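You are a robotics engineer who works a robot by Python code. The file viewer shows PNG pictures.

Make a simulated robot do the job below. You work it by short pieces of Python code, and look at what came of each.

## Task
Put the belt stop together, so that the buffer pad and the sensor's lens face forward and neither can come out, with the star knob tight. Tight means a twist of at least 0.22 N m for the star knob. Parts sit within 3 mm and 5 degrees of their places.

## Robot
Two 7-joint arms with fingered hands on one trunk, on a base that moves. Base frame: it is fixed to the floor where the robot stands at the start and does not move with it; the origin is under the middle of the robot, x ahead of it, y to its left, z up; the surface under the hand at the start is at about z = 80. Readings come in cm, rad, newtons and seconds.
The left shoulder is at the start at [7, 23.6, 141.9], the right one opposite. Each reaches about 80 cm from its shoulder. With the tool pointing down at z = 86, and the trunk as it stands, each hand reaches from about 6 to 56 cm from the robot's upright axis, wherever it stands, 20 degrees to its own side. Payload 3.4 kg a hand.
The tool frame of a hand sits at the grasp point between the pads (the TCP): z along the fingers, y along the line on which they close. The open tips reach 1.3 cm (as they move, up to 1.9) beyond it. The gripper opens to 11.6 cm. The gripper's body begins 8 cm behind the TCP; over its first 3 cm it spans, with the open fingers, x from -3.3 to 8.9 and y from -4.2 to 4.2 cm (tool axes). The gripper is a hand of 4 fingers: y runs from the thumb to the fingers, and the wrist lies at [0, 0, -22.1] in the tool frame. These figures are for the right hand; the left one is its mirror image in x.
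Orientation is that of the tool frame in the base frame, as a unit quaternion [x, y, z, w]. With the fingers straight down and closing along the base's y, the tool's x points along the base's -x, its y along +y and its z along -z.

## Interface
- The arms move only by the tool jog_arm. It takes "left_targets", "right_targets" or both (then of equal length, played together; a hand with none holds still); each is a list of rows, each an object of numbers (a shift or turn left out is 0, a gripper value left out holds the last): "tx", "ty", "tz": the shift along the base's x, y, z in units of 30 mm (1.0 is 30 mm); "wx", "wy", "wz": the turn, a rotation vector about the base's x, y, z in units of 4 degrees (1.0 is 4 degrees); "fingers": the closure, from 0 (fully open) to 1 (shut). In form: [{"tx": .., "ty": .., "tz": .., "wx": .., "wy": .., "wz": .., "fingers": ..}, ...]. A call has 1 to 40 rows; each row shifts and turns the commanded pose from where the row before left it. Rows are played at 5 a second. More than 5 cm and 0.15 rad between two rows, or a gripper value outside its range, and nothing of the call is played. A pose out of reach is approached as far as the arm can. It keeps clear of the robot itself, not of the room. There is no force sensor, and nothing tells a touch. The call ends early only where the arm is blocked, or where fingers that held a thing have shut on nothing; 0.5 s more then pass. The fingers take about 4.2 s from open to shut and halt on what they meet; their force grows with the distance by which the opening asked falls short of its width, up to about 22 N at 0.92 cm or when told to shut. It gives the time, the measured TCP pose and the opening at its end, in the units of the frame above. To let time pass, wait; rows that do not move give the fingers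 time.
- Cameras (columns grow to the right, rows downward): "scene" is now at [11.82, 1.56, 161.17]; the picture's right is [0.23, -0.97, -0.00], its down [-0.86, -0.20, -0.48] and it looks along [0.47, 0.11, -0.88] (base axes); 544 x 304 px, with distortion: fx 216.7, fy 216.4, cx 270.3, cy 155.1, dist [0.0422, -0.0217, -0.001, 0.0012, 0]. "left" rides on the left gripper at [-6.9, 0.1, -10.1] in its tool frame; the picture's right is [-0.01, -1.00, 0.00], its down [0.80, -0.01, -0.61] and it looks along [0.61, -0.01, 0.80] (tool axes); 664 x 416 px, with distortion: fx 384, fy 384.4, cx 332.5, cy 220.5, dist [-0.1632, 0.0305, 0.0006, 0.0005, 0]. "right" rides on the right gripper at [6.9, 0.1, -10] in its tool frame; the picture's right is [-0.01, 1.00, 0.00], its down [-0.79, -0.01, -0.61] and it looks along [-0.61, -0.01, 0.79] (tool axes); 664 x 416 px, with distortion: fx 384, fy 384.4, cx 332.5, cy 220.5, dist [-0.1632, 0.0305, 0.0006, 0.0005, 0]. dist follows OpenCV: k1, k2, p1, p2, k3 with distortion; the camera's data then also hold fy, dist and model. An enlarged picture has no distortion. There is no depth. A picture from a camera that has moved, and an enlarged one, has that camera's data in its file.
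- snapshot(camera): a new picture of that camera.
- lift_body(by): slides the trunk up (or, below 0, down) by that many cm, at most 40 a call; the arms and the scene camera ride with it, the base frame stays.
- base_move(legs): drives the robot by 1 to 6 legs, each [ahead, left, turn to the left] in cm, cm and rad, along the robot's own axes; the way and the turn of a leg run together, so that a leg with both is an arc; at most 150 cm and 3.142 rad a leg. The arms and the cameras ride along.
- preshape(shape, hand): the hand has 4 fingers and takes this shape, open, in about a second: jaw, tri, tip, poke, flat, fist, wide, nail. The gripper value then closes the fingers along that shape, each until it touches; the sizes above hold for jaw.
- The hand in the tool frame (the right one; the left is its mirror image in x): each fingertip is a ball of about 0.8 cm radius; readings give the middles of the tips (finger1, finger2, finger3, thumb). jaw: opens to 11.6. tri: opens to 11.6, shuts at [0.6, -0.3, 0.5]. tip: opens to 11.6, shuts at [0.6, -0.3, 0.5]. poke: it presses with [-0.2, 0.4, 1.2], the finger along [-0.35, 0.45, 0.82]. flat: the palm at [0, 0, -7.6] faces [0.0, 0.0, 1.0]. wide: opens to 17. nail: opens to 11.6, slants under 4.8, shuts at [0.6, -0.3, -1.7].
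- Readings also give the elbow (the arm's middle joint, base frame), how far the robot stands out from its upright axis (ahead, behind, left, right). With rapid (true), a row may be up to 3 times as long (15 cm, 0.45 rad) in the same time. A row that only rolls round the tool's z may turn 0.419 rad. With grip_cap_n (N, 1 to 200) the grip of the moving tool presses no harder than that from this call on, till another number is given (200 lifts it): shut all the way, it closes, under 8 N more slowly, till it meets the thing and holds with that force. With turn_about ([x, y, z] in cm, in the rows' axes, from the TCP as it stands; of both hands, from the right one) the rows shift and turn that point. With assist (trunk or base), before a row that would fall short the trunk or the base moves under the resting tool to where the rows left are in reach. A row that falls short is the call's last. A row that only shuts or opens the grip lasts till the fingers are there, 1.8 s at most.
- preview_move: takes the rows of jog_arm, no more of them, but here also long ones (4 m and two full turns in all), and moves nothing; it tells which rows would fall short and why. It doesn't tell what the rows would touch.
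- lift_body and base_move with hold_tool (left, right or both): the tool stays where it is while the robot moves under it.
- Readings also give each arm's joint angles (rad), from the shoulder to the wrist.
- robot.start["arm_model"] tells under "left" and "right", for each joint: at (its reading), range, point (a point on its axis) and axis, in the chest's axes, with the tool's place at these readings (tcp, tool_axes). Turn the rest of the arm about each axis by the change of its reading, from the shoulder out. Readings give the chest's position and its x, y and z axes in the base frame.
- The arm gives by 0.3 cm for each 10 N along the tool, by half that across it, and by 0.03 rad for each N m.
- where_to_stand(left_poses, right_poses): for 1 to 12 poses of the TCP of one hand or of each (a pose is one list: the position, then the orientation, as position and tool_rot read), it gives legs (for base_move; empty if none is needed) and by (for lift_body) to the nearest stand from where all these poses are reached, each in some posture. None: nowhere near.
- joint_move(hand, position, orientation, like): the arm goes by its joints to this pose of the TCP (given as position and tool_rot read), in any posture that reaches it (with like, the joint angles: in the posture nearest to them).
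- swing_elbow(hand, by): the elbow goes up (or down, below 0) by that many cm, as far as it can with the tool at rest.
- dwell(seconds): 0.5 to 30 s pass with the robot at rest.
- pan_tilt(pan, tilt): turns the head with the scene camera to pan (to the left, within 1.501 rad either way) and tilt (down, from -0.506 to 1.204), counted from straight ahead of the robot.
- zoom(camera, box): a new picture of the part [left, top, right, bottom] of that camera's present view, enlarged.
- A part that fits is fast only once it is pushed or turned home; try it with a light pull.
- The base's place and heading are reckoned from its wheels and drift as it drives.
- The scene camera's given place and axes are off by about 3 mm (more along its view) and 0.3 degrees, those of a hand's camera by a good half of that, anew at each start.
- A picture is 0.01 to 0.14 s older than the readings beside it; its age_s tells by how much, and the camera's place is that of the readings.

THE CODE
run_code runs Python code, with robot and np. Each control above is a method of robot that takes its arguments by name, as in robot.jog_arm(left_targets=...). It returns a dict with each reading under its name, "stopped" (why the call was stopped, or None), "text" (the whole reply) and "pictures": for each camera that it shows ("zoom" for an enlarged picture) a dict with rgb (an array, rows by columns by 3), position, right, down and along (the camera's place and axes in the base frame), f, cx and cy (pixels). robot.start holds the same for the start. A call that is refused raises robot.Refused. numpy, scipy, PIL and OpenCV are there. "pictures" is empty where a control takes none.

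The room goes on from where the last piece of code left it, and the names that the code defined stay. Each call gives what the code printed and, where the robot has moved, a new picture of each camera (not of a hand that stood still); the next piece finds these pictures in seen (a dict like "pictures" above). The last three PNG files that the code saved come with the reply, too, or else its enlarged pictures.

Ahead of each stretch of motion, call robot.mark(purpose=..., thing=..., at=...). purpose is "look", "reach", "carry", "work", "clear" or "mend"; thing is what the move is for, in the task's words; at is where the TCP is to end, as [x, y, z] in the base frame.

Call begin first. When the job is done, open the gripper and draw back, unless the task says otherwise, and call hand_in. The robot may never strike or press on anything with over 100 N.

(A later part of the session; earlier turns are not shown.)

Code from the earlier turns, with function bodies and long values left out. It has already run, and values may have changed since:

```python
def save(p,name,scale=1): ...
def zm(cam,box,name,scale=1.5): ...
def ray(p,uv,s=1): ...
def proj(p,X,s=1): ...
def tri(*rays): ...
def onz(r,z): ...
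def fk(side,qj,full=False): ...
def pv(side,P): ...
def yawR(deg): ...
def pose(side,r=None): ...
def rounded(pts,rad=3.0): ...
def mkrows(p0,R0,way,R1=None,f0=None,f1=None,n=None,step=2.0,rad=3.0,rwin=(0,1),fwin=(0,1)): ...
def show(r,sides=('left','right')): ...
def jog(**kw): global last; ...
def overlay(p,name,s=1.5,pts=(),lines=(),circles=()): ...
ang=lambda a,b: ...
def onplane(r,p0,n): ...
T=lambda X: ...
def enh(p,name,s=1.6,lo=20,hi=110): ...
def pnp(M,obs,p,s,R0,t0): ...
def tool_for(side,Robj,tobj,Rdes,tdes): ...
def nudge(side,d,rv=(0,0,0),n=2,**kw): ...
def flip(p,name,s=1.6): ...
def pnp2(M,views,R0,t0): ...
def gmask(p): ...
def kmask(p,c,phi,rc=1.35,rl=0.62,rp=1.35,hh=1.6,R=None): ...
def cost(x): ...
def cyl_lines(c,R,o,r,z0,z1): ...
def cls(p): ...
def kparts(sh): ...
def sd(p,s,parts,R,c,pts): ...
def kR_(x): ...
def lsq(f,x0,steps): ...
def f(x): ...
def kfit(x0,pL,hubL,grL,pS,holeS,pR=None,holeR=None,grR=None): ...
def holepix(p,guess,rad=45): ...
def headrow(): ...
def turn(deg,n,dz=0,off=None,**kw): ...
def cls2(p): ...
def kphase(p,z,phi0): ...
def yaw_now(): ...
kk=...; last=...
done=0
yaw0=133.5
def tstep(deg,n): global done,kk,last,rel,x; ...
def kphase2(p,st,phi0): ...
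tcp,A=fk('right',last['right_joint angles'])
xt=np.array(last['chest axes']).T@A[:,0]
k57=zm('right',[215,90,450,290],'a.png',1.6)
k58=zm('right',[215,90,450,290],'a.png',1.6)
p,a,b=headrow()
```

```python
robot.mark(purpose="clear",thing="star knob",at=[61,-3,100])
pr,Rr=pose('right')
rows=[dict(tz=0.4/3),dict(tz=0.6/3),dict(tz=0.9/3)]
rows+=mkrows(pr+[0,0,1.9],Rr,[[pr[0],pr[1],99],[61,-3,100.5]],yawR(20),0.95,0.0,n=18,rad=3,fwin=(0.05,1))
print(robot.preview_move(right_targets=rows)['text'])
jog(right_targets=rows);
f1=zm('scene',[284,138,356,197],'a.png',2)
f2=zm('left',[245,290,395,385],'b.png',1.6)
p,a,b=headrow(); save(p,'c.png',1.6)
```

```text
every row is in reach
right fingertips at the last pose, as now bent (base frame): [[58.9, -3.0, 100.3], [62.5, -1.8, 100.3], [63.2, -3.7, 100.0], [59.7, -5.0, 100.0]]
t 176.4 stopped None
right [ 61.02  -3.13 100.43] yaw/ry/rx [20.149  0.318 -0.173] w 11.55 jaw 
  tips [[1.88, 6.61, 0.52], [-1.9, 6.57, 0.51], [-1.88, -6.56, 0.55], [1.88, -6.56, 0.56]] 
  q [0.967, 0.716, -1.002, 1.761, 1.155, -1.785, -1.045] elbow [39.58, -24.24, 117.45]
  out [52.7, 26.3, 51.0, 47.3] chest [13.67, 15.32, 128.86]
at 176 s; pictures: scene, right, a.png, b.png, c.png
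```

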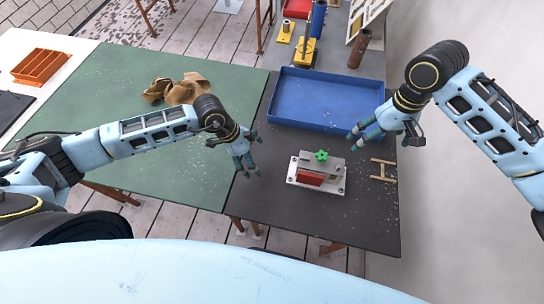

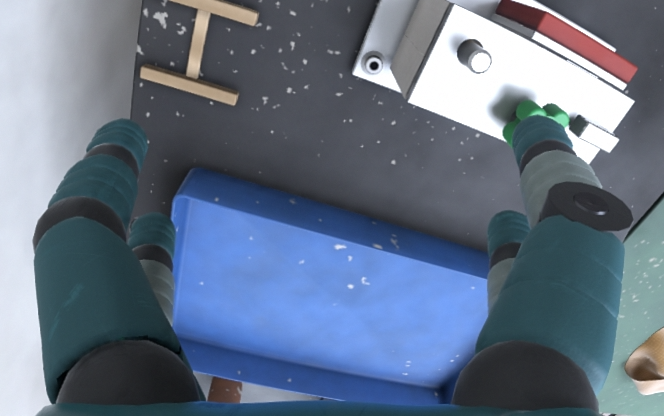

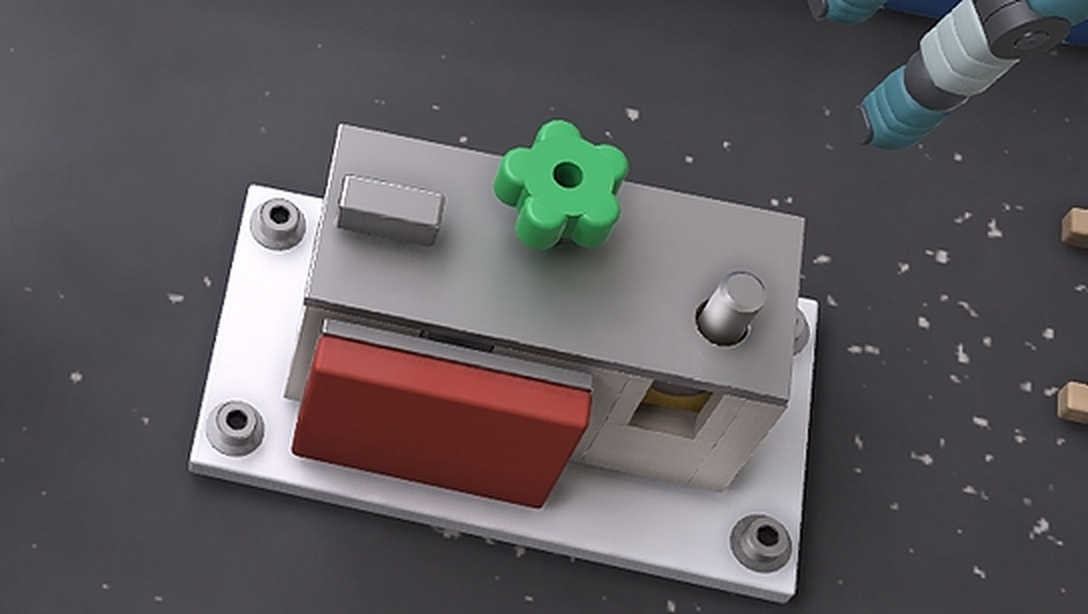

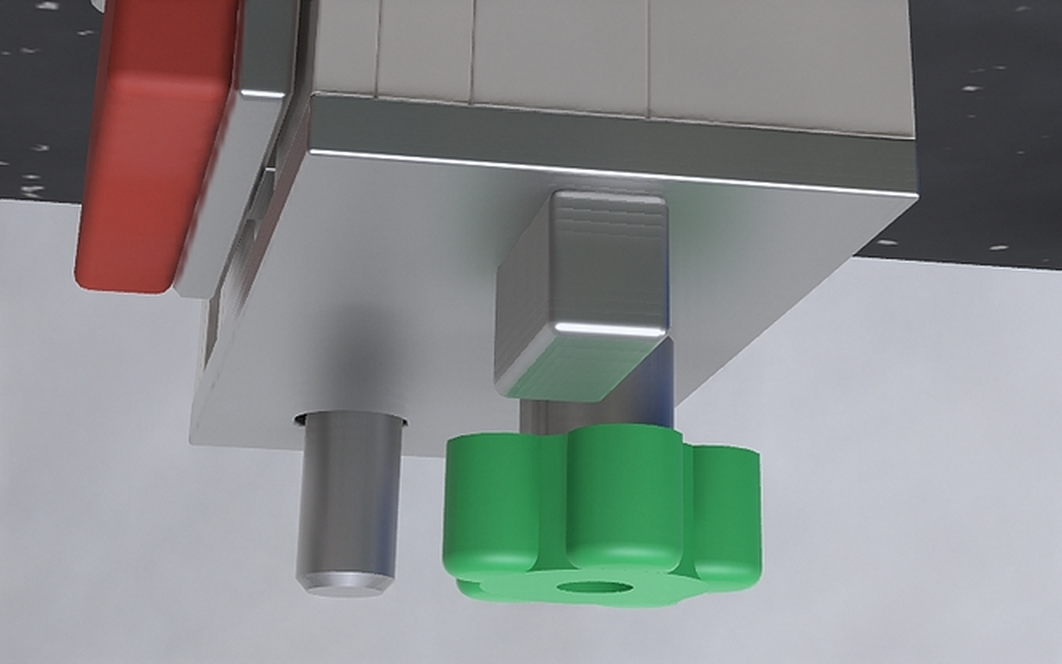

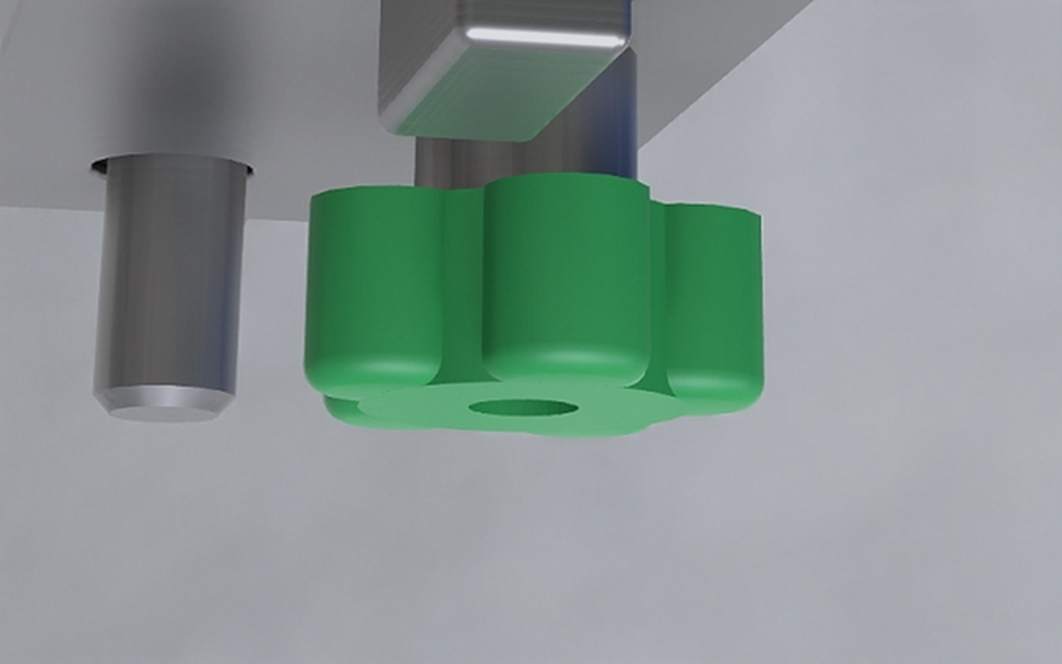

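Request:
hand_in()

```text
Handed in.
```

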